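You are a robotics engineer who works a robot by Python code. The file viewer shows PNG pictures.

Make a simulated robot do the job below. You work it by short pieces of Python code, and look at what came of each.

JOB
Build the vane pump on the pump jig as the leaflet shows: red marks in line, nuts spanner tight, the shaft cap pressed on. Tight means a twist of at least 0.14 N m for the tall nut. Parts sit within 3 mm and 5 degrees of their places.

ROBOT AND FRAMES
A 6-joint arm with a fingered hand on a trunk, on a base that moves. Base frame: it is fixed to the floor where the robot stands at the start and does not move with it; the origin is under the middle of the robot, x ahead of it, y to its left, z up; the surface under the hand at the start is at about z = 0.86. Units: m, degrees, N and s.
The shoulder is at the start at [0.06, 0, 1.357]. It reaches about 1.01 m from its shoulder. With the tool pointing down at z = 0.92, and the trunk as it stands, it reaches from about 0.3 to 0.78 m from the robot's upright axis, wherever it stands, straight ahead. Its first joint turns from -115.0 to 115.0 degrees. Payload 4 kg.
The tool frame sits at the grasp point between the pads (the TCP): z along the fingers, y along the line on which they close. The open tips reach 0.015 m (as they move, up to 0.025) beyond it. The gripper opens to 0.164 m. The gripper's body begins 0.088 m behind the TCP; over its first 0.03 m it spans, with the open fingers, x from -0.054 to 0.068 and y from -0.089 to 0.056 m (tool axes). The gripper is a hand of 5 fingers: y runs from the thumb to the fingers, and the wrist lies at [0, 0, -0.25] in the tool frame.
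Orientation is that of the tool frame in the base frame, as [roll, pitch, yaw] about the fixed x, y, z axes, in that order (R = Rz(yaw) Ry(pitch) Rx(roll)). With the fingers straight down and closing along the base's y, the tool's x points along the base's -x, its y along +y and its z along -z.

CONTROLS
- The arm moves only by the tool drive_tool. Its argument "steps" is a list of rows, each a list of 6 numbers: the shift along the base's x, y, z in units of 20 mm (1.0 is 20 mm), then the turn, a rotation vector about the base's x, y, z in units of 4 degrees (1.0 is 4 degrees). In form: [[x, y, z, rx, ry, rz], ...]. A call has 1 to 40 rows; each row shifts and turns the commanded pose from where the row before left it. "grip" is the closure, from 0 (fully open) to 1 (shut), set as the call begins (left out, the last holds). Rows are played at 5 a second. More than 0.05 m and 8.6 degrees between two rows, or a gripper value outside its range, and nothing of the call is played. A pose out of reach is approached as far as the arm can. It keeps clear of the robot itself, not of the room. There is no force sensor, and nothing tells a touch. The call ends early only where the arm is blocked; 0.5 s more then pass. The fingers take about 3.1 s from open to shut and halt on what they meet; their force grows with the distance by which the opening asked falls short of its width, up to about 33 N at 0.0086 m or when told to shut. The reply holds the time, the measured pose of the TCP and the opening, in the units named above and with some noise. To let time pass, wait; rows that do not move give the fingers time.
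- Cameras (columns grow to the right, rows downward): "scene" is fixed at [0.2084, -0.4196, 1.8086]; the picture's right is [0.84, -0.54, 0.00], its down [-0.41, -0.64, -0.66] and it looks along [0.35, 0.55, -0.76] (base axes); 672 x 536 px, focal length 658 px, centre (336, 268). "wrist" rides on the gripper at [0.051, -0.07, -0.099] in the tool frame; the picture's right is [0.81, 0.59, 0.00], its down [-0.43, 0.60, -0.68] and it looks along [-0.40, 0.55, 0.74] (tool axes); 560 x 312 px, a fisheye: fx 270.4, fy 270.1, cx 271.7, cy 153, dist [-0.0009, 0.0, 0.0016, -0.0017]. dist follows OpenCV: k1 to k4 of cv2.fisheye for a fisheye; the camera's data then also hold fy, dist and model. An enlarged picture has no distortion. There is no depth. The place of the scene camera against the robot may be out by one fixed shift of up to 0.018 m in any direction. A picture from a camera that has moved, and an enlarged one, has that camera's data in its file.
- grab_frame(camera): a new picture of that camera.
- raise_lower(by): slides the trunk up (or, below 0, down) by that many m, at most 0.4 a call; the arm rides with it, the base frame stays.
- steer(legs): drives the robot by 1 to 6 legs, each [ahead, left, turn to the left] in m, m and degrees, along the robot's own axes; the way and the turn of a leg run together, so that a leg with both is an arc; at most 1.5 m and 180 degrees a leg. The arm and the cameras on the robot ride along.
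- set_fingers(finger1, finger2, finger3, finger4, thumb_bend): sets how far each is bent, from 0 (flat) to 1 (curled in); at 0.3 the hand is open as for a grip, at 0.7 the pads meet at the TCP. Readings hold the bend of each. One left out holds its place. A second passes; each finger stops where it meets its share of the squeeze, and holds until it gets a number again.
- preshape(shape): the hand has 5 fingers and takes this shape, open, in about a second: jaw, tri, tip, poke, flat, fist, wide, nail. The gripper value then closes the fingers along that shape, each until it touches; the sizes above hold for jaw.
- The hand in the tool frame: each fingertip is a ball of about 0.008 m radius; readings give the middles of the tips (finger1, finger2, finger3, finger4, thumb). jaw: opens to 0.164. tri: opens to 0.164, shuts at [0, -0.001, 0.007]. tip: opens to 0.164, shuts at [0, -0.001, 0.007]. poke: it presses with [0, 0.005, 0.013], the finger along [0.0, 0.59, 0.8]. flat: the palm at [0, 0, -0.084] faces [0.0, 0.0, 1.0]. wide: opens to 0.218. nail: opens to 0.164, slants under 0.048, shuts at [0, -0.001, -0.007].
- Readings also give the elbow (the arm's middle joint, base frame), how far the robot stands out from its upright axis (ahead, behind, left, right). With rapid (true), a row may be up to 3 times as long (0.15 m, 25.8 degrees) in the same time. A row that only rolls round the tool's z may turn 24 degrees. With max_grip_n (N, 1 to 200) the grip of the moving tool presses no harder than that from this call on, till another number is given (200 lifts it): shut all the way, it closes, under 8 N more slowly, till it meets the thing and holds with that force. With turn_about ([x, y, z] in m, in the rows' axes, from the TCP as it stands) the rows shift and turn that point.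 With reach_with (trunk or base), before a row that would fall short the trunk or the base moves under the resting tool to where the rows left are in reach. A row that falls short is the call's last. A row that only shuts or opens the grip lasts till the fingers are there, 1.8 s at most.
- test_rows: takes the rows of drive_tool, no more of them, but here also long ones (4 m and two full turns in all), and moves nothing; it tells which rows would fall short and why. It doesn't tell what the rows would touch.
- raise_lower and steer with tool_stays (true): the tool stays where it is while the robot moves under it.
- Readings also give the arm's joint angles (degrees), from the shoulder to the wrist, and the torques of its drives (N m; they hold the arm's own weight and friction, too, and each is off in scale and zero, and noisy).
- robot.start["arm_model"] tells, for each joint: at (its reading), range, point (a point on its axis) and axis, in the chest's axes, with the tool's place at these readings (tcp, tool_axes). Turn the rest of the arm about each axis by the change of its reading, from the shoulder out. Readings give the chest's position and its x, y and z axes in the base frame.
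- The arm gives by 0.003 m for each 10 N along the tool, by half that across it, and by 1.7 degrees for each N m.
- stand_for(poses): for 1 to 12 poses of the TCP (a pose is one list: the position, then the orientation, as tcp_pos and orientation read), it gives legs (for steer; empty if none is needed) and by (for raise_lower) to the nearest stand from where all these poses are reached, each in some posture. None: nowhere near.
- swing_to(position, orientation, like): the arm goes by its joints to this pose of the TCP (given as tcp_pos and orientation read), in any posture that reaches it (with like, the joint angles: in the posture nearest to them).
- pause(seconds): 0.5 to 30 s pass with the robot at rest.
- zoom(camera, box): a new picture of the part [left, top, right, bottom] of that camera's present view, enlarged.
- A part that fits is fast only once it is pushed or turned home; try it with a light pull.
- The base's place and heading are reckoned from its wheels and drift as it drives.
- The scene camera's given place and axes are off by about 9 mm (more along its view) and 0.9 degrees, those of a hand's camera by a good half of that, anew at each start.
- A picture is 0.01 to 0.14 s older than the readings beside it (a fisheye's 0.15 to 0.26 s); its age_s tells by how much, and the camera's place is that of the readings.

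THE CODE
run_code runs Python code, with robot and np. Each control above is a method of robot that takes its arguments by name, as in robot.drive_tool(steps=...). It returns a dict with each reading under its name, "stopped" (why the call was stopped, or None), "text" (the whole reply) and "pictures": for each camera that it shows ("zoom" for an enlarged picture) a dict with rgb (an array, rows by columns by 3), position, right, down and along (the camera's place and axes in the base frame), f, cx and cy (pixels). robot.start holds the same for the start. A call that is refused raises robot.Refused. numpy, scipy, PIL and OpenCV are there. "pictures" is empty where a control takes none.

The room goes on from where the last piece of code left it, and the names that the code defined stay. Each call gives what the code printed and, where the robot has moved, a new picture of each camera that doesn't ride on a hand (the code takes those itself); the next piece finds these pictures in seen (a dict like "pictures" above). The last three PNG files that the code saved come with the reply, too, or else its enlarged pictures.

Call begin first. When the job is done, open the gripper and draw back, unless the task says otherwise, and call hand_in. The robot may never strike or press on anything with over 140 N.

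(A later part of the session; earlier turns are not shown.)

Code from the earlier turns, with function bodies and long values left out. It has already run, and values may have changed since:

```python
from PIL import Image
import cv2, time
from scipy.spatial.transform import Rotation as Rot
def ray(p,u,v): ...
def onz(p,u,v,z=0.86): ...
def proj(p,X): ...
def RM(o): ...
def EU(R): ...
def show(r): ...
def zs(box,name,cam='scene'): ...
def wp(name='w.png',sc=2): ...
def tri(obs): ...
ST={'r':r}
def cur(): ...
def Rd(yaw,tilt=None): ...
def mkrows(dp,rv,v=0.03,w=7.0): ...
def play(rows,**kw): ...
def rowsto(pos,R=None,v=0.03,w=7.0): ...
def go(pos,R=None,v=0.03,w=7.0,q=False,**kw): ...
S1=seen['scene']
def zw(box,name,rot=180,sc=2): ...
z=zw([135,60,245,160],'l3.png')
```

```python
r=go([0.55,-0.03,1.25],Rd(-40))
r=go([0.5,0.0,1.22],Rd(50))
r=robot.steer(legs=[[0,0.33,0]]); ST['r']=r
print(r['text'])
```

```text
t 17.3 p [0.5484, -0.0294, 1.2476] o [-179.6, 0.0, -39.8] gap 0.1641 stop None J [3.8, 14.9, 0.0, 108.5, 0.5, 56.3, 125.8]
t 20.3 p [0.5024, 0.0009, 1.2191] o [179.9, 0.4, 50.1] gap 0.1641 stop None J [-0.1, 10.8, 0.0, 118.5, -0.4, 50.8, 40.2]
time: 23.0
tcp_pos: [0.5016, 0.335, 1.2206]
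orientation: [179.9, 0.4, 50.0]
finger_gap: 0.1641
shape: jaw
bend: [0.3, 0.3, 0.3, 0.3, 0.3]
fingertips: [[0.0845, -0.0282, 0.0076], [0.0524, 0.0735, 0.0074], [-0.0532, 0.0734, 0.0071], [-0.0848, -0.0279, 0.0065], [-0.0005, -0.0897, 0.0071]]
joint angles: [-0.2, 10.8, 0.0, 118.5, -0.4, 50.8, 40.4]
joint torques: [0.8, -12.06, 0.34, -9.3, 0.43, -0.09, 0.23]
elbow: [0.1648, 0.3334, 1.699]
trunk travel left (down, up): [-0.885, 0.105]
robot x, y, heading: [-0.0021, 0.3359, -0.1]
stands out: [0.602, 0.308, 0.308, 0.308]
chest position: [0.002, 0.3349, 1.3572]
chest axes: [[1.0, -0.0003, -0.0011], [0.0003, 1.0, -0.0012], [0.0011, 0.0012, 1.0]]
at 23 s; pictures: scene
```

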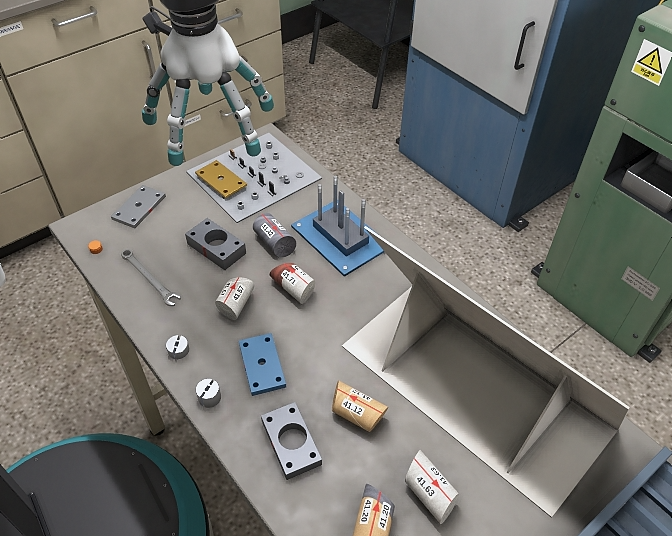

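```python
Z6=[0,0,0,0,0,0]
def grip(g,n=1,**kw):
    r=robot.drive_tool(steps=[Z6]*n,grip=float(g),**kw); ST['r']=r; return r
def shape(s):
    r=robot.preshape(shape=s); ST['r']=r; return r
tab={}
ims=[]
for s in ['tri','tip','nail']:
    r=shape(s); print(s,0,r['finger_gap'],r['bend'],r['fingertips'])
    tab[s]=[(0,r['finger_gap'],r['fingertips'])]
    for g in [0.3,0.5,0.6,0.7,0.8,0.9,1.0]:
        r=grip(g); print(s,g,r['finger_gap'],r['bend'],r['fingertips'])
        tab[s].append((g,r['finger_gap'],r['fingertips']))
        if g in(0.6,0.9):
            time.sleep(0.3); ims.append(robot.grab_frame(camera='wrist')['pictures']['wrist']['rgb'])
Image.fromarray(np.vstack([np.hstack(ims[i:i+2]) for i in (0,2,4)])).save('w.png')
```

```text
tri 0 0.1641 [0.11, 0.3, 0.3, 0.11, 0.22] [[0.1086, -0.0356, -0.0065], [0.0524, 0.0735, 0.0074], [-0.0532, 0.0734, 0.0071], [-0.1079, -0.0348, -0.0067], [-0.0005, -0.0897, 0.0071]]
tri 0.3 0.1143 [0.0, 0.42, 0.42, 0.0, 0.43] [[0.1117, -0.036, -0.0101], [0.038, 0.053, 0.0066], [-0.0378, 0.0527, 0.008], [-0.1122, -0.0363, -0.0095], [-0.0001, -0.0654, 0.0069]]
tri 0.5 0.079 [0.03, 0.51, 0.51, 0.03, 0.51] [[0.1097, -0.0361, -0.0083], [0.0274, 0.0382, 0.0052], [-0.0283, 0.038, 0.0057], [-0.1097, -0.0351, -0.0078], [0.0003, -0.0468, 0.0058]]
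tri 0.6 0.0629 [0.0, 0.54, 0.54, 0.0, 0.55] [[0.1103, -0.0364, -0.0089], [0.0241, 0.0322, 0.0065], [-0.0241, 0.0323, 0.0067], [-0.1097, -0.0366, -0.0078], [0.0007, -0.0404, 0.0069]]
tri 0.7 0.0479 [0.02, 0.58, 0.58, 0.08, 0.58] [[0.1103, -0.0362, -0.0079], [0.0192, 0.0264, 0.0064], [-0.0188, 0.0257, 0.0063], [-0.1087, -0.0352, -0.007], [0.0002, -0.0327, 0.0064]]
tri 0.8 0.0343 [0.0, 0.63, 0.63, 0.0, 0.62] [[0.113, -0.0361, -0.0109], [0.014, 0.0191, 0.0065], [-0.0142, 0.0186, 0.0057], [-0.1118, -0.037, -0.0111], [-0.0001, -0.024, 0.0058]]
tri 0.9 0.016 [0.0, 0.67, 0.67, 0.0, 0.66] [[0.1102, -0.0361, -0.0096], [0.0088, 0.0118, 0.0062], [-0.0086, 0.0113, 0.0053], [-0.1118, -0.037, -0.0111], [0.0002, -0.0162, 0.006]]
tri 1.0 0.0 [0.1, 0.69, 0.69, 0.09, 0.7] [[0.1076, -0.0346, -0.0063], [0.0065, 0.0056, 0.0081], [-0.006, 0.006, 0.0081], [-0.1092, -0.0365, -0.008], [0.0003, -0.0016, 0.0041]]
tip 0 0.1542 [0.0, 0.34, 0.34, 0.0, 0.32] [[0.11, -0.0363, -0.0091], [0.0473, 0.0661, 0.0095], [-0.048, 0.0661, 0.0101], [-0.1119, -0.0357, -0.0094], [-0.0002, -0.0872, 0.0082]]
tip 0.3 0.1155 [0.0, 0.42, 0.42, 0.0, 0.42] [[0.1108, -0.0358, -0.0092], [0.0381, 0.0534, 0.0074], [-0.0393, 0.0529, 0.0071], [-0.1132, -0.0356, -0.0106], [0.0004, -0.0648, 0.0062]]
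tip 0.5 0.0811 [0.0, 0.5, 0.5, 0.0, 0.5] [[0.1108, -0.0358, -0.0092], [0.0276, 0.0387, 0.0077], [-0.0292, 0.0391, 0.0067], [-0.1125, -0.0368, -0.0117], [0.0, -0.0485, 0.0058]]
tip 0.6 0.0659 [0.0, 0.54, 0.55, 0.0, 0.54] [[0.1108, -0.0358, -0.0092], [0.023, 0.0335, 0.0061], [-0.0225, 0.0322, 0.0057], [-0.1109, -0.0357, -0.009], [0.0002, -0.0411, 0.0058]]
tip 0.7 0.0479 [0.09, 0.6, 0.6, 0.08, 0.59] [[0.1067, -0.0347, -0.0057], [0.0171, 0.0225, 0.0052], [-0.0172, 0.0242, 0.0048], [-0.1092, -0.0349, -0.0076], [-0.0004, -0.0285, 0.0042]]
tip 0.8 0.0333 [0.0, 0.64, 0.64, 0.04, 0.62] [[0.1129, -0.0371, -0.0097], [0.0131, 0.0188, 0.0045], [-0.0127, 0.0171, 0.0047], [-0.1104, -0.0355, -0.0076], [0.0006, -0.0208, 0.0051]]
tip 0.9 0.0148 [0.04, 0.68, 0.68, 0.03, 0.66] [[0.1103, -0.0352, -0.008], [0.0095, 0.0112, 0.0061], [-0.0073, 0.0099, 0.0062], [-0.1098, -0.0351, -0.0076], [0.0004, -0.0128, 0.0045]]
tip 1.0 0.0002 [0.08, 0.67, 0.69, 0.05, 0.7] [[0.1091, -0.0349, -0.0066], [0.0062, 0.0047, 0.0104], [-0.0061, 0.0054, 0.0079], [-0.1088, -0.0358, -0.0078], [0.0008, -0.0041, 0.0061]]
nail 0 0.1547 [0.0, 0.33, 0.33, 0.09, 0.32] [[0.1108, -0.0359, -0.0085], [0.0476, 0.0658, 0.0099], [-0.0493, 0.0677, 0.0092], [-0.1078, -0.0345, -0.0065], [-0.0006, -0.0848, 0.0088]]
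nail 0.3 0.1144 [0.0, 0.42, 0.42, 0.0, 0.42] [[0.1133, -0.037, -0.0108], [0.037, 0.0523, 0.0072], [-0.0377, 0.0524, 0.0072], [-0.1114, -0.0368, -0.0096], [0.0004, -0.0646, 0.006]]
nail 0.5 0.082 [0.0, 0.5, 0.5, 0.0, 0.5] [[0.1133, -0.037, -0.0108], [0.0287, 0.0391, 0.0067], [-0.0282, 0.0398, 0.0057], [-0.1113, -0.0356, -0.0096], [-0.0003, -0.0474, 0.0064]]
nail 0.6 0.0666 [0.0, 0.55, 0.55, 0.0, 0.51] [[0.1125, -0.0368, -0.0113], [0.0243, 0.0326, 0.0034], [-0.0242, 0.0318, 0.0028], [-0.1113, -0.0356, -0.0096], [-0.0006, -0.0412, 0.003]]
nail 0.7 0.0483 [0.0, 0.63, 0.63, 0.0, 0.52] [[0.1121, -0.0359, -0.0111], [0.0187, 0.0251, -0.0066], [-0.0179, 0.0252, -0.0069], [-0.1128, -0.0368, -0.0106], [-0.0002, -0.0331, -0.0066]]
nail 0.8 0.0338 [0.0, 0.68, 0.68, 0.0, 0.56] [[0.112, -0.037, -0.0113], [0.0143, 0.0188, -0.008], [-0.0138, 0.0196, -0.0075], [-0.1113, -0.0369, -0.0104], [-0.0001, -0.0249, -0.0075]]
nail 0.9 0.0156 [0.0, 0.73, 0.73, 0.0, 0.61] [[0.1121, -0.0358, -0.0107], [0.0083, 0.0118, -0.0088], [-0.0096, 0.0123, -0.0082], [-0.1105, -0.0375, -0.0098], [-0.0001, -0.0137, -0.008]]
nail 1.0 0.0 [0.09, 0.75, 0.75, 0.1, 0.89] [[0.1092, -0.0346, -0.008], [0.0057, 0.0045, -0.0071], [-0.0075, 0.0051, -0.0073], [-0.1083, -0.0343, -0.0071], [0.0002, -0.0036, -0.0082]]
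at 56 s; pictures: scene, w.png
```

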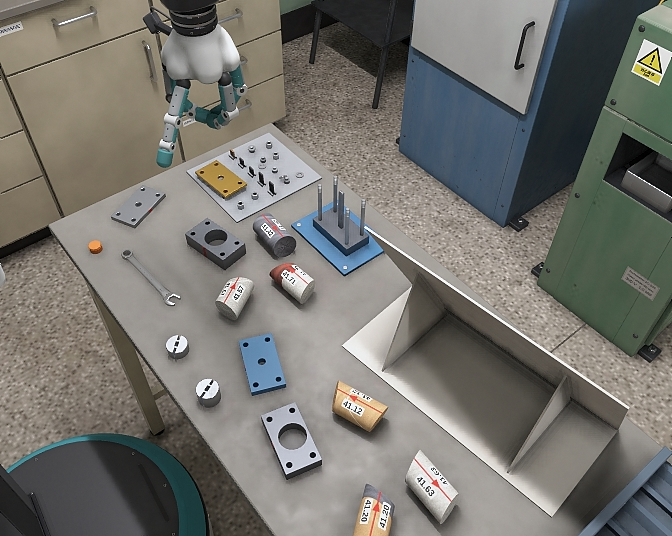

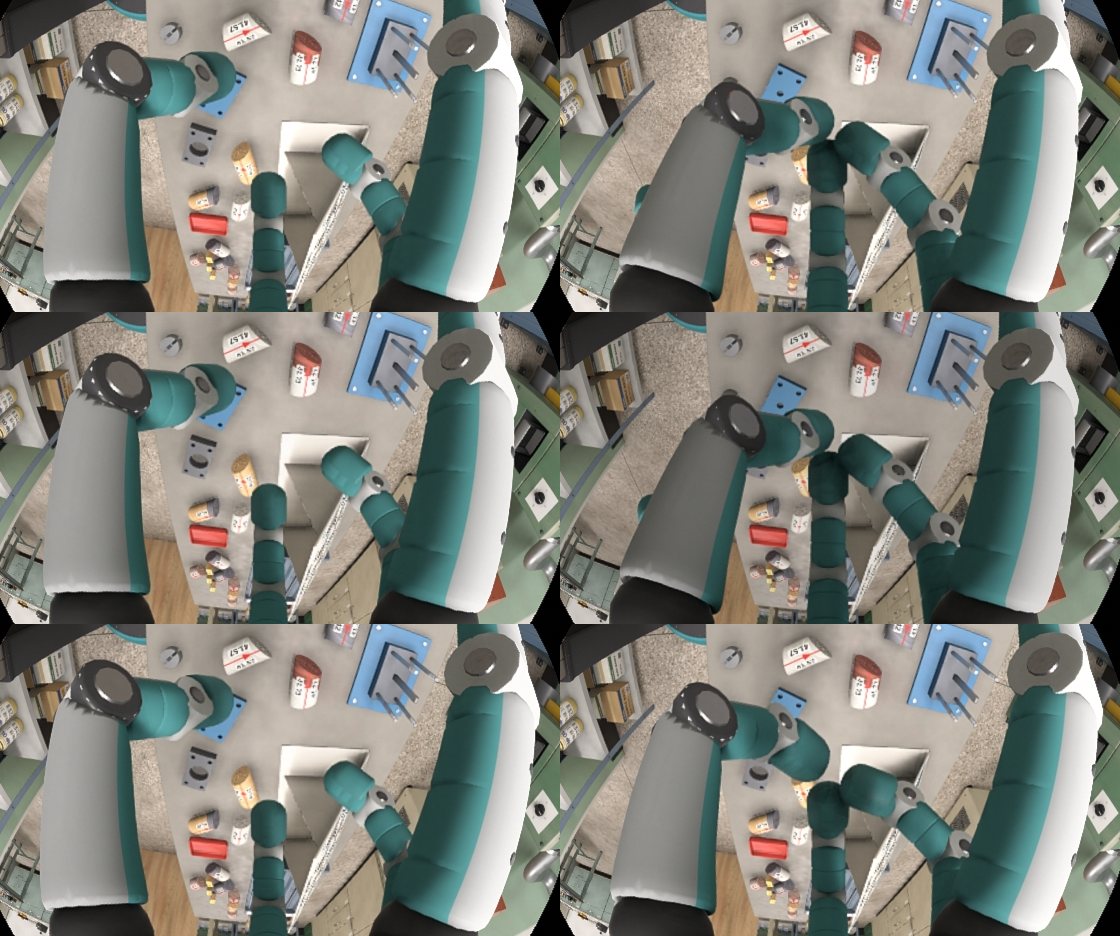

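```python
r=shape('tri')
L=[];C=[]
for i in range(12):
    r=robot.pause(seconds=0.5); L.append(r['tcp_pos']+r['orientation']+r['joint torques'])
L=np.array(L); L[:,3]%=360
print(L); print(L.std(0))
for i in range(6):
    g=robot.grab_frame(camera='wrist'); p=g['pictures']['wrist']; print(p['position'],p['along'],p['right'],[k for k in g])
print(repr(p['position'].tolist()))
```

```text
[[  0.5016   0.335    1.2198 179.9      0.4     49.9      0.52   -12.38     0.46    -9.29     0.34    -0.06     0.24  ]
 [  0.5016   0.335    1.2198 179.9      0.4     49.9      0.61   -12.33     0.39    -9.13     0.37    -0.06     0.23  ]
 [  0.5016   0.335    1.2198 179.9      0.4     49.9      0.49   -12.43     0.36    -9.04     0.34    -0.07     0.24  ]
 [  0.5016   0.335    1.2198 179.9      0.4     49.9      0.3    -12.49     0.48    -9.06     0.37    -0.11     0.24  ]
 [  0.5016   0.335    1.2198 179.9      0.4     49.9      0.66   -12.41     0.34    -9.18     0.37    -0.09     0.26  ]
 [  0.5016   0.335    1.2198 179.9      0.4     49.9      0.47   -12.4      0.32    -9.27     0.34    -0.1      0.22  ]
 [  0.5016   0.335    1.2198 179.9      0.4     49.9      0.56   -12.53     0.44    -9.05     0.36    -0.09     0.19  ]
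 [  0.5016   0.335    1.2198 179.9      0.4     49.9      0.39   -12.4      0.45    -9.25     0.38    -0.06     0.21  ]
 [  0.5016   0.335    1.2198 179.9      0.4     49.9      0.68   -12.55     0.59    -9.29     0.43    -0.08     0.24  ]
 [  0.5016   0.335    1.2198 179.9      0.4     49.9      0.49   -12.52     0.31    -9.13     0.4     -0.09     0.21  ]
 [  0.5016   0.335    1.2198 179.9      0.4     49.9      0.93   -12.48     0.3     -9.07     0.35    -0.08     0.27  ]
 [  0.5016   0.335    1.2198 179.9      0.4     49.9      0.46   -12.38     0.6     -9.32     0.39    -0.1      0.22  ]]
[0.     0.     0.     0.     0.     0.     0.1548 0.0672 0.098  0.1018 0.0261 0.0164 0.0214]
[0.4805 0.4188 1.3174] [ 0.1611 -0.6621 -0.7319] [ 0.9706  0.2405 -0.0039] ['stopped', 'text', 'taken', 'pictures']
[0.4805 0.4188 1.3174] [ 0.1611 -0.6621 -0.7319] [ 0.9706  0.2405 -0.0039] ['stopped', 'text', 'taken', 'pictures']
[0.4805 0.4188 1.3174] [ 0.1611 -0.6621 -0.7319] [ 0.9706  0.2405 -0.0039] ['stopped', 'text', 'taken', 'pictures']
[0.4805 0.4188 1.3174] [ 0.1611 -0.6621 -0.7319] [ 0.9706  0.2405 -0.0039] ['stopped', 'text', 'taken', 'pictures']
[0.4805 0.4188 1.3174] [ 0.1611 -0.6621 -0.7319] [ 0.9706  0.2405 -0.0039] ['stopped', 'text', 'taken', 'pictures']
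[0.4805 0.4188 1.3174] [ 0.1611 -0.6621 -0.7319] [ 0.9706  0.2405 -0.0039] ['stopped', 'text', 'taken', 'pictures']
[0.4805, 0.4188, 1.3174]
at 63 s; pictures: scene
```

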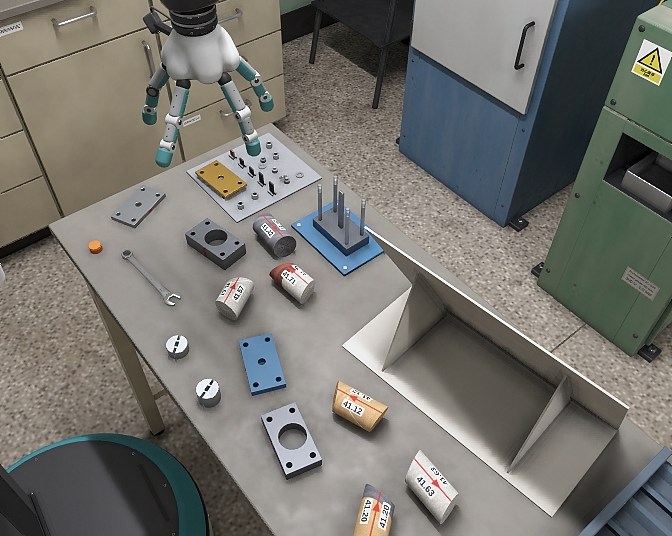

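```python
ST['r']=r
CMD={'p':cur()[0].copy(),'R':cur()[1].copy()}
RES=[]
def yawof(R): return np.degrees(np.arctan2(R[1,0],R[0,0]))
def play(rows,**kw):
    r=None
    for i in range(0,len(rows),40):
        ch=[[float(x) for x in q] for q in rows[i:i+40]]
        r=robot.drive_tool(steps=ch,**kw); ST['r']=r
        for q in ch:
            CMD['p']=CMD['p']+np.array(q[:3])*0.02
            CMD['R']=Rot.from_rotvec(np.radians(np.array(q[3:])*4)).as_matrix()@CMD['R']
        if r['stopped']: print('STOPPED',r['stopped']); break
    p,R=cur(); RES.append(np.r_[(p-CMD['p'])*1000,np.degrees(Rot.from_matrix(R@CMD['R'].T).as_rotvec())])
    return r
def rowsto(pos,R=None,v=0.03,w=7.0):
    p0,R0=CMD['p'],CMD['R']
    rv=np.zeros(3) if R is None else np.degrees(Rot.from_matrix(R@R0.T).as_rotvec())
    return mkrows(np.array(pos)-p0,rv,v,w)
def show(r):
    print('t',r['time'],'p',r['tcp_pos'],'o',r['orientation'],'gap',r['finger_gap'],'res',np.round(RES[-1],1),'J7',r['joint angles'][6], r['stopped'] or '')
def unw(y): return (y+85)%360-85
def goy(pos,yaw,v=0.03,w=7.0,q=False,**kw):
    "straight move, tool down, yaw taken in -85..275"
    y0=unw(yawof(CMD['R'])); dy=yaw-y0
    if abs(dy)>150:
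        play(rowsto((np.array(pos)+CMD['p'])/2,Rd(y0+dy/2),v,w),**kw)
    r=play(rowsto(pos,Rd(yaw),v,w),**kw)
    if not q: show(r)
    return r
CAMT=np.array([0.051,-0.07,-0.099])
PICS=[]
def snap(box=None,tag='',wait=0.0):
    if wait: time.sleep(wait)
    if box is None: p=robot.grab_frame(camera='wrist')['pictures']['wrist']
    else: p=robot.zoom(camera='wrist',box=[int(round(b)) for b in box])['pictures']['zoom']
    p=dict(p); p['tag']=tag; p['cp']=CMD['p'].copy(); p['cR']=CMD['R'].copy(); p['mp'],p['mR']=cur(); p['id']=len(PICS); p['pose']=len(RES)
    PICS.append(p); return p
def boxat(u,v,s):
    u=np.clip(u,s/2,560-s/2); v=np.clip(v,s/2,312-s/2)
    return [u-s/2,v-s/2,u+s/2,v+s/2]
def lookpos(T,yaw,z,ang=24):
    az=np.radians(yaw-126); R=Rd(yaw)
    h=z+0.099-T[2]; d=h*np.tan(np.radians(ang))
    c=np.array([T[0]-d*np.cos(az),T[1]-d*np.sin(az),z+0.099])
    return c-R@CAMT
def sheet(ps,name='w.png',cols=2,sc=1.0):
    ims=[p['rgb'] if isinstance(p,dict) else p for p in ps]
    h=max(i.shape[0] for i in ims); w=max(i.shape[1] for i in ims)
    rows=(len(ims)+cols-1)//cols; o=np.zeros((rows*h,cols*w,3),np.uint8)
    for k,i in enumerate(ims): o[k//cols*h:k//cols*h+i.shape[0],k%cols*w:k%cols*w+i.shape[1]]=i
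    im=Image.fromarray(o)
    if sc!=1: im=im.resize((int(im.width*sc),int(im.height*sc)),Image.LANCZOS)
    im.save(name)
print(onz(S1,365,226,1.13))
JG=np.array([0.67,0.33,0.9])
sv=[]
for yaw in [50,-20,-70]:
    pos=lookpos(JG,yaw,1.17); goy(pos,yaw)
    f=snap(wait=0.4); u,v=proj(f,JG); sv.append(snap(boxat(u,v,150),'jig'))
    snap(boxat(272,130,260),'wide')
sheet(sv,cols=3)
```

```text
[0.6041 0.1211 1.13  ]
t 65.2 p [0.6525, 0.4049, 1.1708] o [179.9, 0.4, 49.9] gap 0.162 res [ 1.4 -0.4  0.8 -0.4  0.2 -0.1] J7 47.2 
t 67.7 p [0.7338, 0.3725, 1.1703] o [179.9, 0.2, -20.0] gap 0.162 res [-0.5 -1.   0.3 -0.   0.2  0. ] J7 113.3 
t 69.7 p [0.7458, 0.3086, 1.1708] o [179.8, 0.1, -70.1] gap 0.162 res [ 1.1 -0.1  0.8  0.   0.2 -0.1] J7 157.7
at 70 s; pictures: scene, w.png
```

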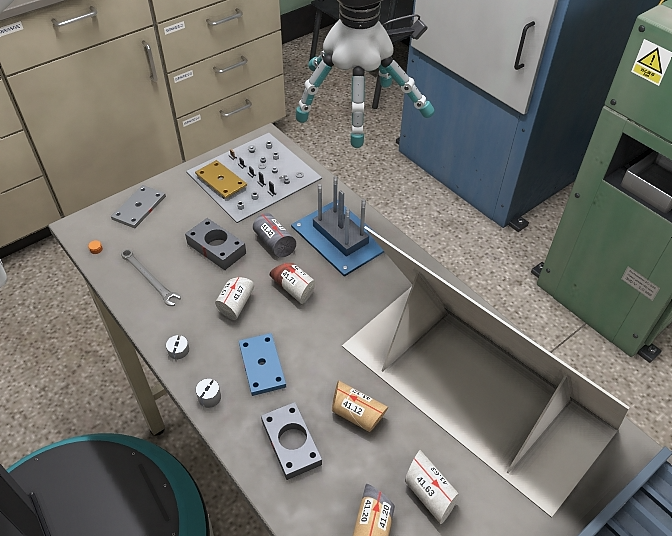

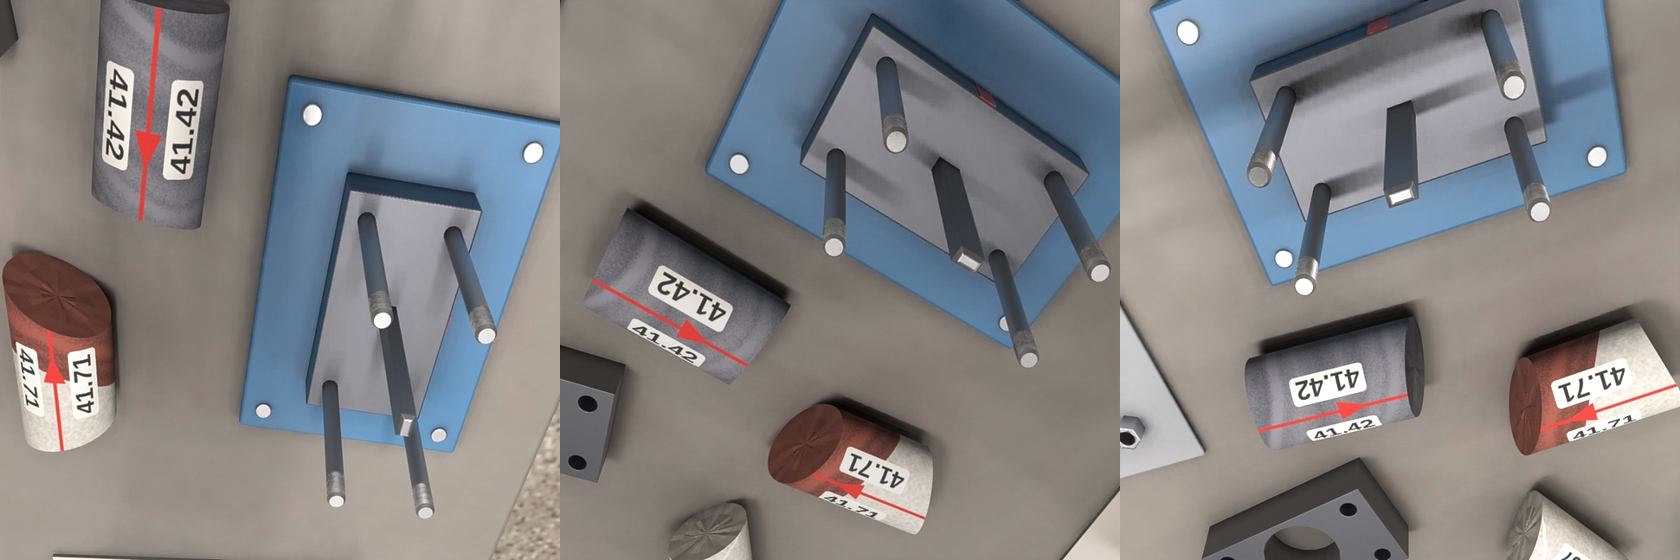

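```python
ob={'A':[(0,312,114),(1,178,163),(2,163,258)],'B':[(0,533,152),(2,67,32)],'C':[(0,263,410),(2,477,156)],
'a':[(0,382,319),(1,274,245),(2,184,286)],'b':[(0,487,335),(1,336,140),(2,140,177)],'c':[(0,336,500),(1,468,359),(2,420,211)],'d':[(0,425,512),(1,539,272),(2,393,87)]}
PT={}
for k,o in ob.items():
    X,e=tri([(sv[i],u,v) for i,u,v in o]); PT[k]=X; print(k,X,e)
PT['D']=PT['B']+PT['C']-PT['A']
JG=np.mean([PT[k] for k in 'abcd'],0); JG[2]=0.92
cal=[]
for yaw,z,ang in [(-45,1.08,26),(0,1.07,28),(40,1.07,28),(80,1.08,28),(120,1.07,28),(160,1.15,22),(200,1.18,22),(240,1.18,22),(130,1.18,30),(90,1.2,20)]:
    pos=lookpos(JG,yaw,z,ang); 
    goy(pos,yaw)
    f=snap(wait=0.4); uv=np.array([proj(f,PT[k]) for k in 'ABCDabcd']); c=(uv.max(0)+uv.min(0))/2; s=min(300,(uv.max(0)-uv.min(0)).max()+24)
    cal.append(snap(boxat(c[0],c[1],s),'jig'))
sheet(cal,cols=4,sc=0.6)
```

```text
A [0.6723 0.3858 0.8566] [0.0023, 0.0017, 0.0035]
B [0.7741 0.3919 0.8493] [0.001, 0.001]
C [0.6835 0.2356 0.8622] [0.0007, 0.0007]
a [0.7043 0.3544 0.9713] [0.0018, 0.0012, 0.0023]
b [0.7439 0.3565 0.9701] [0.0008, 0.0017, 0.0017]
c [0.71   0.2697 0.9739] [0.0005, 0.0013, 0.0009]
d [0.7494 0.2718 0.973 ] [0.0008, 0.0015, 0.001]
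t 71.0 p [0.7658, 0.3187, 1.0784] o [179.9, -0.2, -45.0] gap 0.162 res [-0.3 -0.7 -1.6 -0.2 -0.1 -0. ] J7 134.1 
t 72.9 p [0.7527, 0.3487, 1.07] o [179.7, -0.1, 0.5] gap 0.162 res [-1.  -1.5  0.  -0.3 -0.1  0.5] J7 91.0 
t 74.5 p [0.7242, 0.3577, 1.0685] o [179.9, -0.2, 40.2] gap 0.162 res [ 0.6 -1.1 -1.5  0.1 -0.2  0.2] J7 51.7 
t 76.7 p [0.6907, 0.3481, 1.0794] o [-179.9, 0.0, 80.0] gap 0.162 res [-0.6 -1.7 -0.6  0.   0.1  0. ] J7 11.2 
t 79.1 p [0.6808, 0.3147, 1.0708] o [-179.8, -0.1, 120.2] gap 0.162 res [-0.5 -3.1  0.8 -0.   0.2  0.2] J7 -32.1 
t 80.7 p [0.6865, 0.2845, 1.1498] o [-179.8, -0.2, 160.3] gap 0.162 res [-2.1 -2.6 -0.2 -0.1  0.3  0.3] J7 -74.7 
t 82.4 p [0.7102, 0.2543, 1.1792] o [179.7, -0.1, -159.7] gap 0.162 res [-0.7 -2.6 -0.8  0.2  0.2  0.3] J7 -117.4 
t 84.0 p [0.7488, 0.2595, 1.1806] o [179.8, 0.0, -119.6] gap 0.162 res [-2.  -0.3  0.6  0.1  0.2  0.4] J7 -156.7 
t 87.7 p [0.6066, 0.3035, 1.1805] o [-179.9, 0.1, 130.2] gap 0.162 res [ 0.1 -1.1  0.5 -0.1  0.   0.2] J7 -43.5 
t 89.5 p [0.6839, 0.3427, 1.1997] o [-179.7, -0.2, 90.1] gap 0.162 res [-1.4 -0.5 -0.3  0.2  0.3  0.1] J7 0.6
at 89 s; pictures: scene, w.png
```

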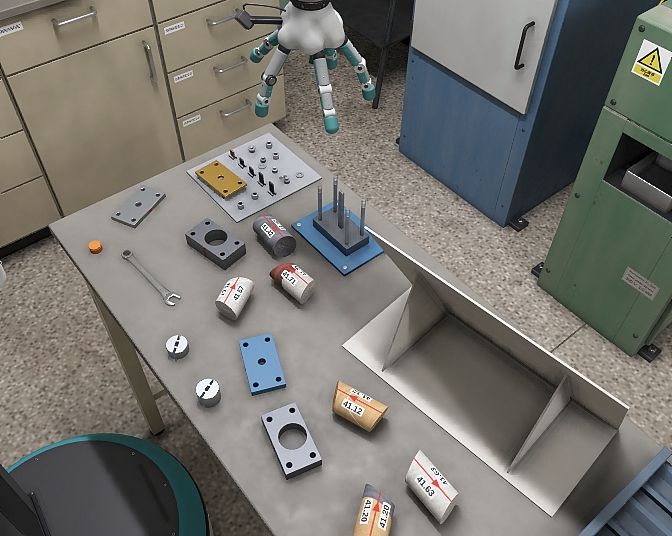

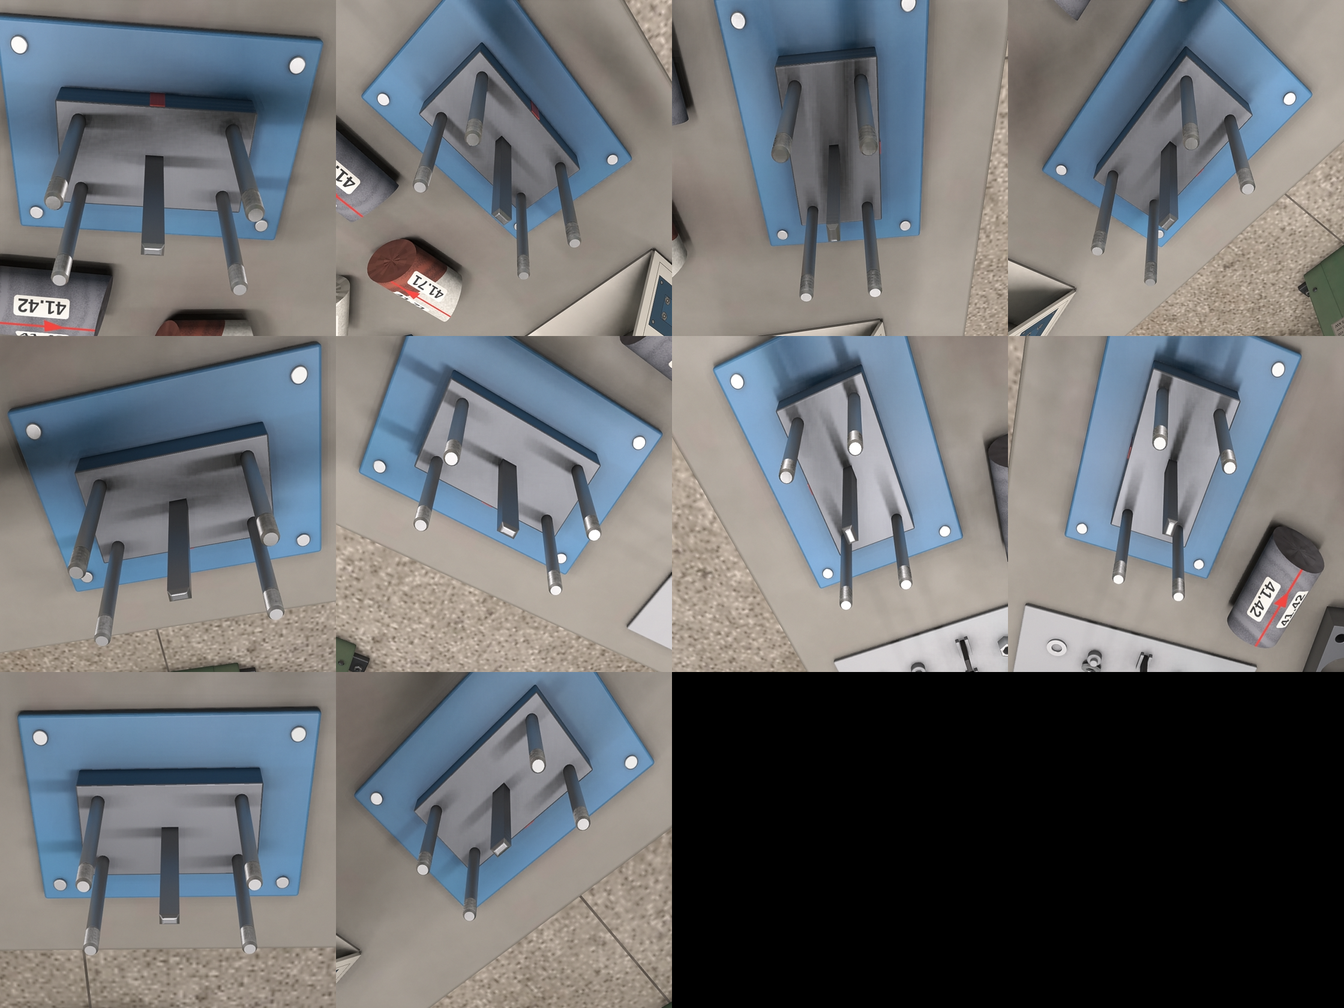

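```python
from scipy.optimize import least_squares, minimize
from scipy.ndimage import map_coordinates, gaussian_filter
def projN(p,X):
    X=np.atleast_2d(X)-p['position']
    c=np.c_[X@p['right'],X@p['down'],X@p['along']]
    if p.get('model')=='fisheye':
        r=np.hypot(c[:,0],c[:,1])+1e-12; th=np.arctan2(r,c[:,2]); k=p['dist']
        td=th*(1+k[0]*th**2+k[1]*th**4+k[2]*th**6+k[3]*th**8)
        return np.c_[p['cx']+p['f']*td*c[:,0]/r,p['cy']+p['fy']*td*c[:,1]/r]
    return np.c_[p['cx']+p['f']*c[:,0]/c[:,2],p['cy']+p['f']*c[:,1]/c[:,2]]
def gray(p,s=0.8):
    k='g%.1f'%s
    if k not in p: p[k]=gaussian_filter(p['rgb'].astype(np.float32).mean(2),s)
    return p[k]
def samp(g,uv): return map_coordinates(g,[uv[...,1],uv[...,0]],order=1,mode='nearest')
TH=np.linspace(0,2*np.pi,48,endpoint=False)
def circ(X,r,n=48):
    t=np.linspace(0,2*np.pi,n,endpoint=False); return np.array(X)+r*np.c_[np.cos(t),np.sin(t),0*t]
def refdisc(p,uv,X,r,sign=1,win=3):
    e=projN(p,circ(X,r)); e=e-e.mean(0); n=e/np.linalg.norm(e,axis=1)[:,None]; g=gray(p)
    def sc(x):
        q=x[:2]+e*x[2]; d=sign*(samp(g,q-n*0.9)-samp(g,q+n*0.9)); return -np.mean(np.sign(d)*np.sqrt(np.abs(d)))
    best=min(((sc(np.array([uv[0]+a,uv[1]+b,s])),a,b,s) for a in np.arange(-win,win+.1,1) for b in np.arange(-win,win+.1,1) for s in (0.9,1,1.1)))
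    x0=np.array([uv[0]+best[1],uv[1]+best[2],best[3]])
    o=minimize(sc,x0,method='Nelder-Mead',options=dict(initial_simplex=x0+np.r_[[[0,0,0]],np.diag([.6,.6,.05])],xatol=.02,fatol=1e-3))
    return o.x[:2],o.x[2]*r,-o.fun
raw=[dict(B=(19,45),D=(297,65),A=(36,212),C=(261,226),b=(52,202),a=(60,280),d=(256,215),c=(239,289)),
dict(A=(383,99),D=(612,159),a=(420,186),b=(473,139),c=(524,275),d=(574,243)),
dict(A=(737,20),C=(782,234),D=(905,225),a=(780,156),b=(870,147),c=(806,297),d=(875,292)),
dict(C=(1061,170),B=(1289,98),c=(1097,250),d=(1150,281),a=(1191,142),b=(1247,188)),
dict(C=(33,431),A=(299,375),B=(303,540),c=(76,573),d=(102,640),a=(271,538),b=(278,615)),
dict(D=(379,466),A=(639,442),c=(451,458),d=(420,524),a=(594,535),b=(556,590)),
dict(D=(737,381),A=(944,531),B=(827,574),d=(786,477),c=(855,449),b=(846,604),a=(906,584)),
dict(C=(1278,369),B=(1082,528),A=(1198,564),d=(1160,443),c=(1230,467),b=(1118,579),a=(1178,596)),
dict(C=(40,737),A=(298,734),D=(60,884),B=(282,882),c=(83,885),d=(90,950),a=(254,884),b=(250,948)),
dict(C=(376,798),B=(631,762),c=(422,870),d=(469,916),a=(538,765),b=(583,824))]
views=cal+sv; OBS=[]
for i,d in enumerate(raw):
    for k,(u,v) in d.items(): OBS.append([i,k,np.array([(u-336*(i%4))/0.6,(v-336*(i//4))/0.6])])
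for k,o in ob.items():
    for i,u,v in o: OBS.append([10+i,k,np.array([u,v],float)])
OBS.append([10,'D',np.array([439,435.])])
rr=[]
for o in OBS:
    uv,r_,s=refdisc(views[o[0]],o[2],PT[o[1]],0.004 if o[1].isupper() else 0.0028); rr.append((o[1],round(r_*1000,2),round(s,1),np.round(uv-o[2],1))); o[2]=uv
print(rr[:30])
# nominal mount, from the pictures' own data
Ms=[];Ts=[]
for p in views:
    Rc=np.c_[p['right'],p['down'],p['along']]; Ms.append(p['mR'].T@Rc); Ts.append(p['mR'].T@(p['position']-p['mp']))
M0=Rot.from_matrix(np.array(Ms)).mean().as_matrix(); T0=np.mean(Ts,0); print(M0,T0,np.std(Ts,0), np.degrees((Rot.from_matrix(np.array(Ms))*Rot.from_matrix(M0).inv()).as_rotvec()).std(0))
```

```text
[('B', np.float64(4.08), np.float64(9.1), array([-0.5, -0.6])), ('D', np.float64(4.05), np.float64(9.3), array([-0.1,  0.6])), ('A', np.float64(4.09), np.float64(8.4), array([0.3, 0.3])), ('C', np.float64(4.1), np.float64(7.3), array([ 0.1, -0.7])), ('b', np.float64(3.06), np.float64(4.6), array([1.5, 0.7])), ('a', np.float64(3.12), np.float64(7.6), array([-1.8,  0.3])), ('d', np.float64(3.08), np.float64(5.2), array([-1.1, -0.4])), ('c', np.float64(3.1), np.float64(6.0), array([0.9, 1.1])), ('A', np.float64(4.08), np.float64(9.3), array([0.1, 0.5])), ('D', np.float64(4.18), np.float64(8.7), array([0.4, 0.8])), ('a', np.float64(3.12), np.float64(6.8), array([-0.6,  1.7])), ('b', np.float64(3.19), np.float64(5.2), array([-1. ,  0.8])), ('c', np.float64(3.06), np.float64(5.3), array([-0.9,  1. ])), ('d', np.float64(3.14), np.float64(6.5), array([0.8, 0.2])), ('A', np.float64(3.98), np.float64(9.6), array([1.5, 0.9])), ('C', np.float64(4.07), np.float64(7.9), array([0.4, 1.2])), ('D', np.float64(4.21), np.float64(8.2), array([0., 1.])), ('a', np.float64(3.31), np.float64(2.0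), array([ 0.1, -2.1])), ('b', np.float64(3.07), np.float64(2.6), array([-2.4,  2.4])), ('c', np.float64(3.12), np.float64(7.7), array([-0.2,  0.2])), ('d', np.float64(3.16), np.float64(8.4), array([-0.2,  0.9])), ('C', np.float64(4.06), np.float64(8.8), array([ 0.1, -0.1])), ('B', np.float64(4.2), np.float64(9.3), array([0.7, 1.1])), ('c', np.float64(3.06), np.float64(6.1), array([0.1, 1.6])), ('d', np.float64(2.77), np.float64(3.6), array([0.3, 1. ])), ('a', np.float64(3.13), np.float64(4.7), array([0.4, 2.2])), ('b', np.float64(3.14), np.float64(6.8), array([1.2, 1.2])), ('C', np.float64(4.03), np.float64(8.2), array([0.7, 0.8])), ('A', np.float64(4.11), np.float64(9.3), array([ 0.2, -0.1])), ('B', np.float64(4.21), np.float64(8.3), array([ 0.2, -0.1]))]
[[ 0.8091 -0.4323 -0.3981]
 [ 0.5877  0.5956  0.5476]
 [ 0.0003 -0.677   0.736 ]] [ 0.0509 -0.0699 -0.0987] [0.0011 0.0014 0.0006] [0.0753 0.0817 0.0947]
at 89 s; pictures: none, as the robot has not moved
```

```python
r_=np.array([0.81,0.59,0.0]);M0=np.array(M0)
T0=np.array([0.051,-0.07,-0.099])
def picpose(p):
    Rc=np.c_[p['right'],p['down'],p['along']]; U,_,Vt=np.linalg.svd(Rc); Rc=U@Vt
    R=Rc@M0.T; return p['position']-R@T0,R
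def rv(v): return Rot.from_rotvec(v).as_matrix()
def camfrom(p,tp,tR,M,T):
    Rc=tR@M; q={k:p[k] for k in p if k not in('position','right','down','along')}
    q.update(position=tp+tR@T,right=Rc[:,0],down=Rc[:,1],along=Rc[:,2]); return q
keys=list('ABCDabcd'); good=[o for o,x in zip(OBS,rr) if x[2]>4.4]
def ba(base,sp,sr):
    def unpack(x):
        M=rv(x[:3])@M0; T=T0+x[3:6]; P=x[6:30].reshape(8,3); D=x[33:].reshape(-1,6); return M,T,P,D,x[30:33]
    def f(x):
        M,T,P,D,e=unpack(x); res=[]
        cams=[camfrom(p,b[0]+d[:3],rv(d[3:])@b[1],M,T) for p,b,d in zip(views,base,D)]
        for i,k,uv in good:
            c=cams[i]; res.append((projN(c,P[keys.index(k)])[0]+e[:2]-uv)/0.3)
        return np.r_[np.ravel(res),(D[:,:3]/sp).ravel(),(D[:,3:]/np.radians(sr)).ravel(),x[:3]/0.02,x[3:6]/0.01,(e-[-0.5,-0.5,0])/0.3]
    x0=np.r_[np.zeros(6),np.array([PT[k] for k in keys]).ravel(),np.zeros(3),np.zeros(6*len(views))]
    o=least_squares(f,x0,x_scale=1e-3); M,T,P,D,e=unpack(o.x)
    cov=np.linalg.inv(o.jac.T@o.jac); sd=np.sqrt(np.diag(cov))
    print('rms px',0.3*np.sqrt(np.mean(o.fun[:2*len(good)]**2)),'mount rot',np.degrees(o.x[:3]),'T',T,'sd',np.degrees(sd[:3]),sd[3:6]*1000,'e',e)
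    print('dev mm',D[:,:3].std(0)*1000,'deg',np.degrees(D[:,3:].std(0)))
    return M,T,P,D
b1=[picpose(p) for p in views]; b2=[(p['cp'],p['cR']) for p in views]
o1=ba(b1,0.001,0.15); o2=ba(b2,0.001,0.15)
print(o1[2]); print(o2[2])
print(np.c_[o1[3][:,:3]*1000,np.degrees(o1[3][:,3:]),o2[3][:,:3]*1000,np.degrees(o2[3][:,3:])].round(2))
```

```text
rms px 0.2729936302625271 mount rot [ 0.0487 -0.155  -0.1646] T [ 0.0486 -0.0647 -0.0957] sd [0.0622 0.0541 0.5152] [1.1185 0.9473 9.9029] e [-0.0702 -0.4451 -0.    ]
dev mm [0.9955 1.021  0.7324] deg [0.1166 0.1289 1.3743]
rms px 0.26055674152249847 mount rot [ 0.0044 -0.1143 -0.8453] T [ 0.0469 -0.0651 -0.0952] sd [0.0623 0.054  0.5166] [1.1214 0.9398 9.9102] e [-0.076  -0.4509  0.    ]
dev mm [1.2105 1.0188 0.8192] deg [0.152  0.1865 1.3225]
[[0.6707 0.3824 0.8724]
 [0.7661 0.3916 0.8723]
 [0.6848 0.2378 0.8726]
 [0.7801 0.247  0.8725]
 [0.7025 0.3535 0.9823]
 [0.7403 0.3571 0.9823]
 [0.7104 0.2721 0.9825]
 [0.7481 0.2757 0.9824]]
[[0.6714 0.3823 0.8737]
 [0.7662 0.3923 0.8737]
 [0.6868 0.2384 0.8738]
 [0.7815 0.2484 0.8738]
 [0.7031 0.3537 0.9832]
 [0.7407 0.3577 0.9833]
 [0.7117 0.2727 0.9833]
 [0.7493 0.2767 0.9833]]
[[ 0.29 -0.47 -0.15  0.01  0.03  0.25  0.63  0.21 -2.29 -0.12 -0.15  0.02]
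 [ 0.12 -0.53 -0.78  0.02  0.05 -0.53  0.91 -0.52  0.07 -0.05 -0.04 -0.38]
 [ 2.33  0.76  1.06  0.11 -0.17 -3.46  2.44 -0.    0.05  0.1  -0.42 -3.4 ]
 [-0.8   1.08 -0.57  0.11 -0.09  0.19 -0.13 -0.05  0.24  0.05 -0.03  0.05]
 [-1.02 -1.07  0.88  0.05 -0.04  0.24  0.1  -1.15  1.23  0.17  0.08  0.22]
 [ 0.02 -0.81 -1.32  0.07 -0.13 -0.55 -0.52 -1.31 -0.88 -0.06  0.06 -0.49]
 [-0.93 -0.53  0.16 -0.32  0.19 -0.57 -0.35  0.76 -0.34 -0.11  0.15 -0.38]
 [-0.49  0.08  0.65 -0.05  0.11 -0.49 -1.58  0.47  0.5   0.15  0.07 -0.26]
 [ 0.56 -1.32  1.22 -0.04 -0.26  0.11 -0.3  -0.95  0.59 -0.15 -0.26  0.31]
 [ 1.22 -0.25 -0.44  0.01  0.11  0.18 -2.11  0.54 -0.1   0.09  0.26  0.06]
 [ 0.65  0.35 -0.37 -0.15  0.16  0.19  1.85 -0.51  0.07 -0.34  0.25  0.01]
 [-0.52  0.02 -0.02  0.13  0.04  1.39 -0.97 -0.28  0.45  0.15  0.14  1.28]
 [-1.44  2.69 -0.32  0.07 -0.01  3.05  0.03  2.79  0.42  0.19  0.01  2.97]]
at 89 s; pictures: none, as the robot has not moved
```

```python
def rest(s=0.6):
    r=robot.pause(seconds=s); ST['r']=r; return r
MM,TT=o1[0],o1[1]; PT={k:o1[2][i] for i,k in enumerate(keys)}
def fix(p,mode='pic'):
    tp,tR=picpose(p) if mode=='pic' else (p['cp'],p['cR'])
    return camfrom(p,tp,tR,MM,TT)
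JG=np.mean([PT[k] for k in 'abcd'],0); JG[2]=0.925
def lookposR(T,R,dist,ang=18):
    Rc=R@M0; a=np.radians(ang); d=Rc@np.array([0,-np.sin(a),np.cos(a)])
    return T-d*dist-R@CAMT
cal=[]
plan=[(90,(0,0),.3),(130,(0,0),.26),(130,(0,-18),.3),(130,(0,15),.33),(180,(0,0),.38),(230,(0,0),.38),(150,(15,0),.34),(100,(-18,0),.3),(60,(0,0),.27),(40,(18,0),.3),(40,(-15,0),.3),(0,(0,-15),.3),(-40,(0,0),.3),(-40,(0,-18),.33),(10,(0,0),.27),(90,(0,-15),.28)]
for yaw,tl,dist in plan:
    R=Rd(yaw,[tl[0],tl[1],0]); pos=lookposR(JG,R,dist)
    rows=rowsto(pos,R)
    t=robot.test_rows(steps=[[float(x) for x in q] for q in rows])
    tips=np.array(ST['r']['fingertips'])@R.T+pos
    if 'every row' not in t['text'] or tips[:,2].min()<1.02 or (tips[:,1].min()<0.19 and tips[:,2].min()<1.16): print('skip',yaw,tl,pos,tips.min(0),t['text'][:60]); continue
    go(pos,R); rest()
    f=fix(snap()); uv=projN(f,np.array([PT[k] for k in keys])); c=(uv.max(0)+uv.min(0))/2; s=min(300,(uv.max(0)-uv.min(0)).max()+24)
    cal.append(snap(boxat(c[0],c[1],s),'jig'))
sheet(cal,cols=4,sc=0.45)
```

```text
t 90.6 p [0.6946, 0.3369, 1.0968] o [-179.6, -0.3, 90.2] gap 0.162 res [ 0.3 -0.2 -1.9  0.3  0.4  0.2] J7 -0.2 
t 92.8 p [0.7043, 0.3121, 1.0613] o [-179.7, -0.2, 130.1] gap 0.162 res [ 0.6 -0.9 -1.1 -0.   0.4  0.1] J7 -42.4 
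t 94.4 p [0.6342, 0.3101, 1.0783] o [166.3, 11.7, 128.7] gap 0.162 res [-1.1 -1.8 -0.1 -0.4  0.1  0.1] J7 -44.4 
skip 130 (0, 15) [0.7284 0.311  1.1323] [0.6352 0.2027 1.1038] would fall short: row 5 (row 5: joint 5 at its end (1 is at 
t 97.0 p [0.6813, 0.2572, 1.1718] o [-179.9, -0.6, -179.8] gap 0.162 res [-1.9  0.6  0.3 -0.1  0.6  0.2] J7 -97.3 
t 99.5 p [0.7415, 0.2451, 1.1718] o [179.6, -0.4, -129.8] gap 0.162 res [-1.2  0.   0.3 -0.1  0.6  0.2] J7 -147.6 
skip 150 (15, 0) [0.6751 0.2386 1.1222] [0.5597 0.1527 1.096 ] every row is in reach
fingertips at the last pose, as now be
t 104.5 p [0.6906, 0.3842, 1.085] o [-176.6, 17.5, 100.8] gap 0.162 res [-0.3 -0.  -0.1  0.2  0.2  0.2] J7 13.3 
t 106.9 p [0.7142, 0.3374, 1.0715] o [-179.9, 0.1, 60.0] gap 0.162 res [-0.6 -0.8  0.  -0.   0.1 -0. ] J7 30.4 
t 108.8 p [0.7236, 0.296, 1.1031] o [-166.0, -11.6, 38.9] gap 0.162 res [ 1.  -1.3  1.   0.1 -0.1  0.3] J7 29.5 
t 110.8 p [0.7232, 0.396, 1.0834] o [168.3, 9.8, 39.1] gap 0.162 res [ 0.6 -0.5  0.5 -0.2  0.1  0.1] J7 69.9 
t 113.2 p [0.702, 0.3439, 1.1001] o [179.8, -15.2, 0.3] gap 0.162 res [-0.1 -1.7  1.4 -0.2 -0.2  0.2] J7 91.4 
t 115.6 p [0.7632, 0.321, 1.0987] o [179.9, 0.1, -40.0] gap 0.162 res [ 0.7 -2.9 -0.  -0.   0.1  0. ] J7 129.0 
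t 117.3 p [0.7098, 0.3254, 1.1321] o [-168.1, -13.8, -41.3] gap 0.162 res [-0.3 -1.5  0.7  0.  -0.1  0.1] J7 128.5 
t 120.2 p [0.7351, 0.3374, 1.0722] o [179.8, 0.0, 10.3] gap 0.162 res [-1.5 -0.4  0.7 -0.2 -0.   0.3] J7 80.2 
t 123.6 p [0.6614, 0.3307, 1.0705] o [165.1, 0.0, 90.4] gap 0.162 res [-0.2 -1.5  1.5 -0.   0.1  0.4] J7 -1.6
at 124 s; pictures: scene, w.png
```

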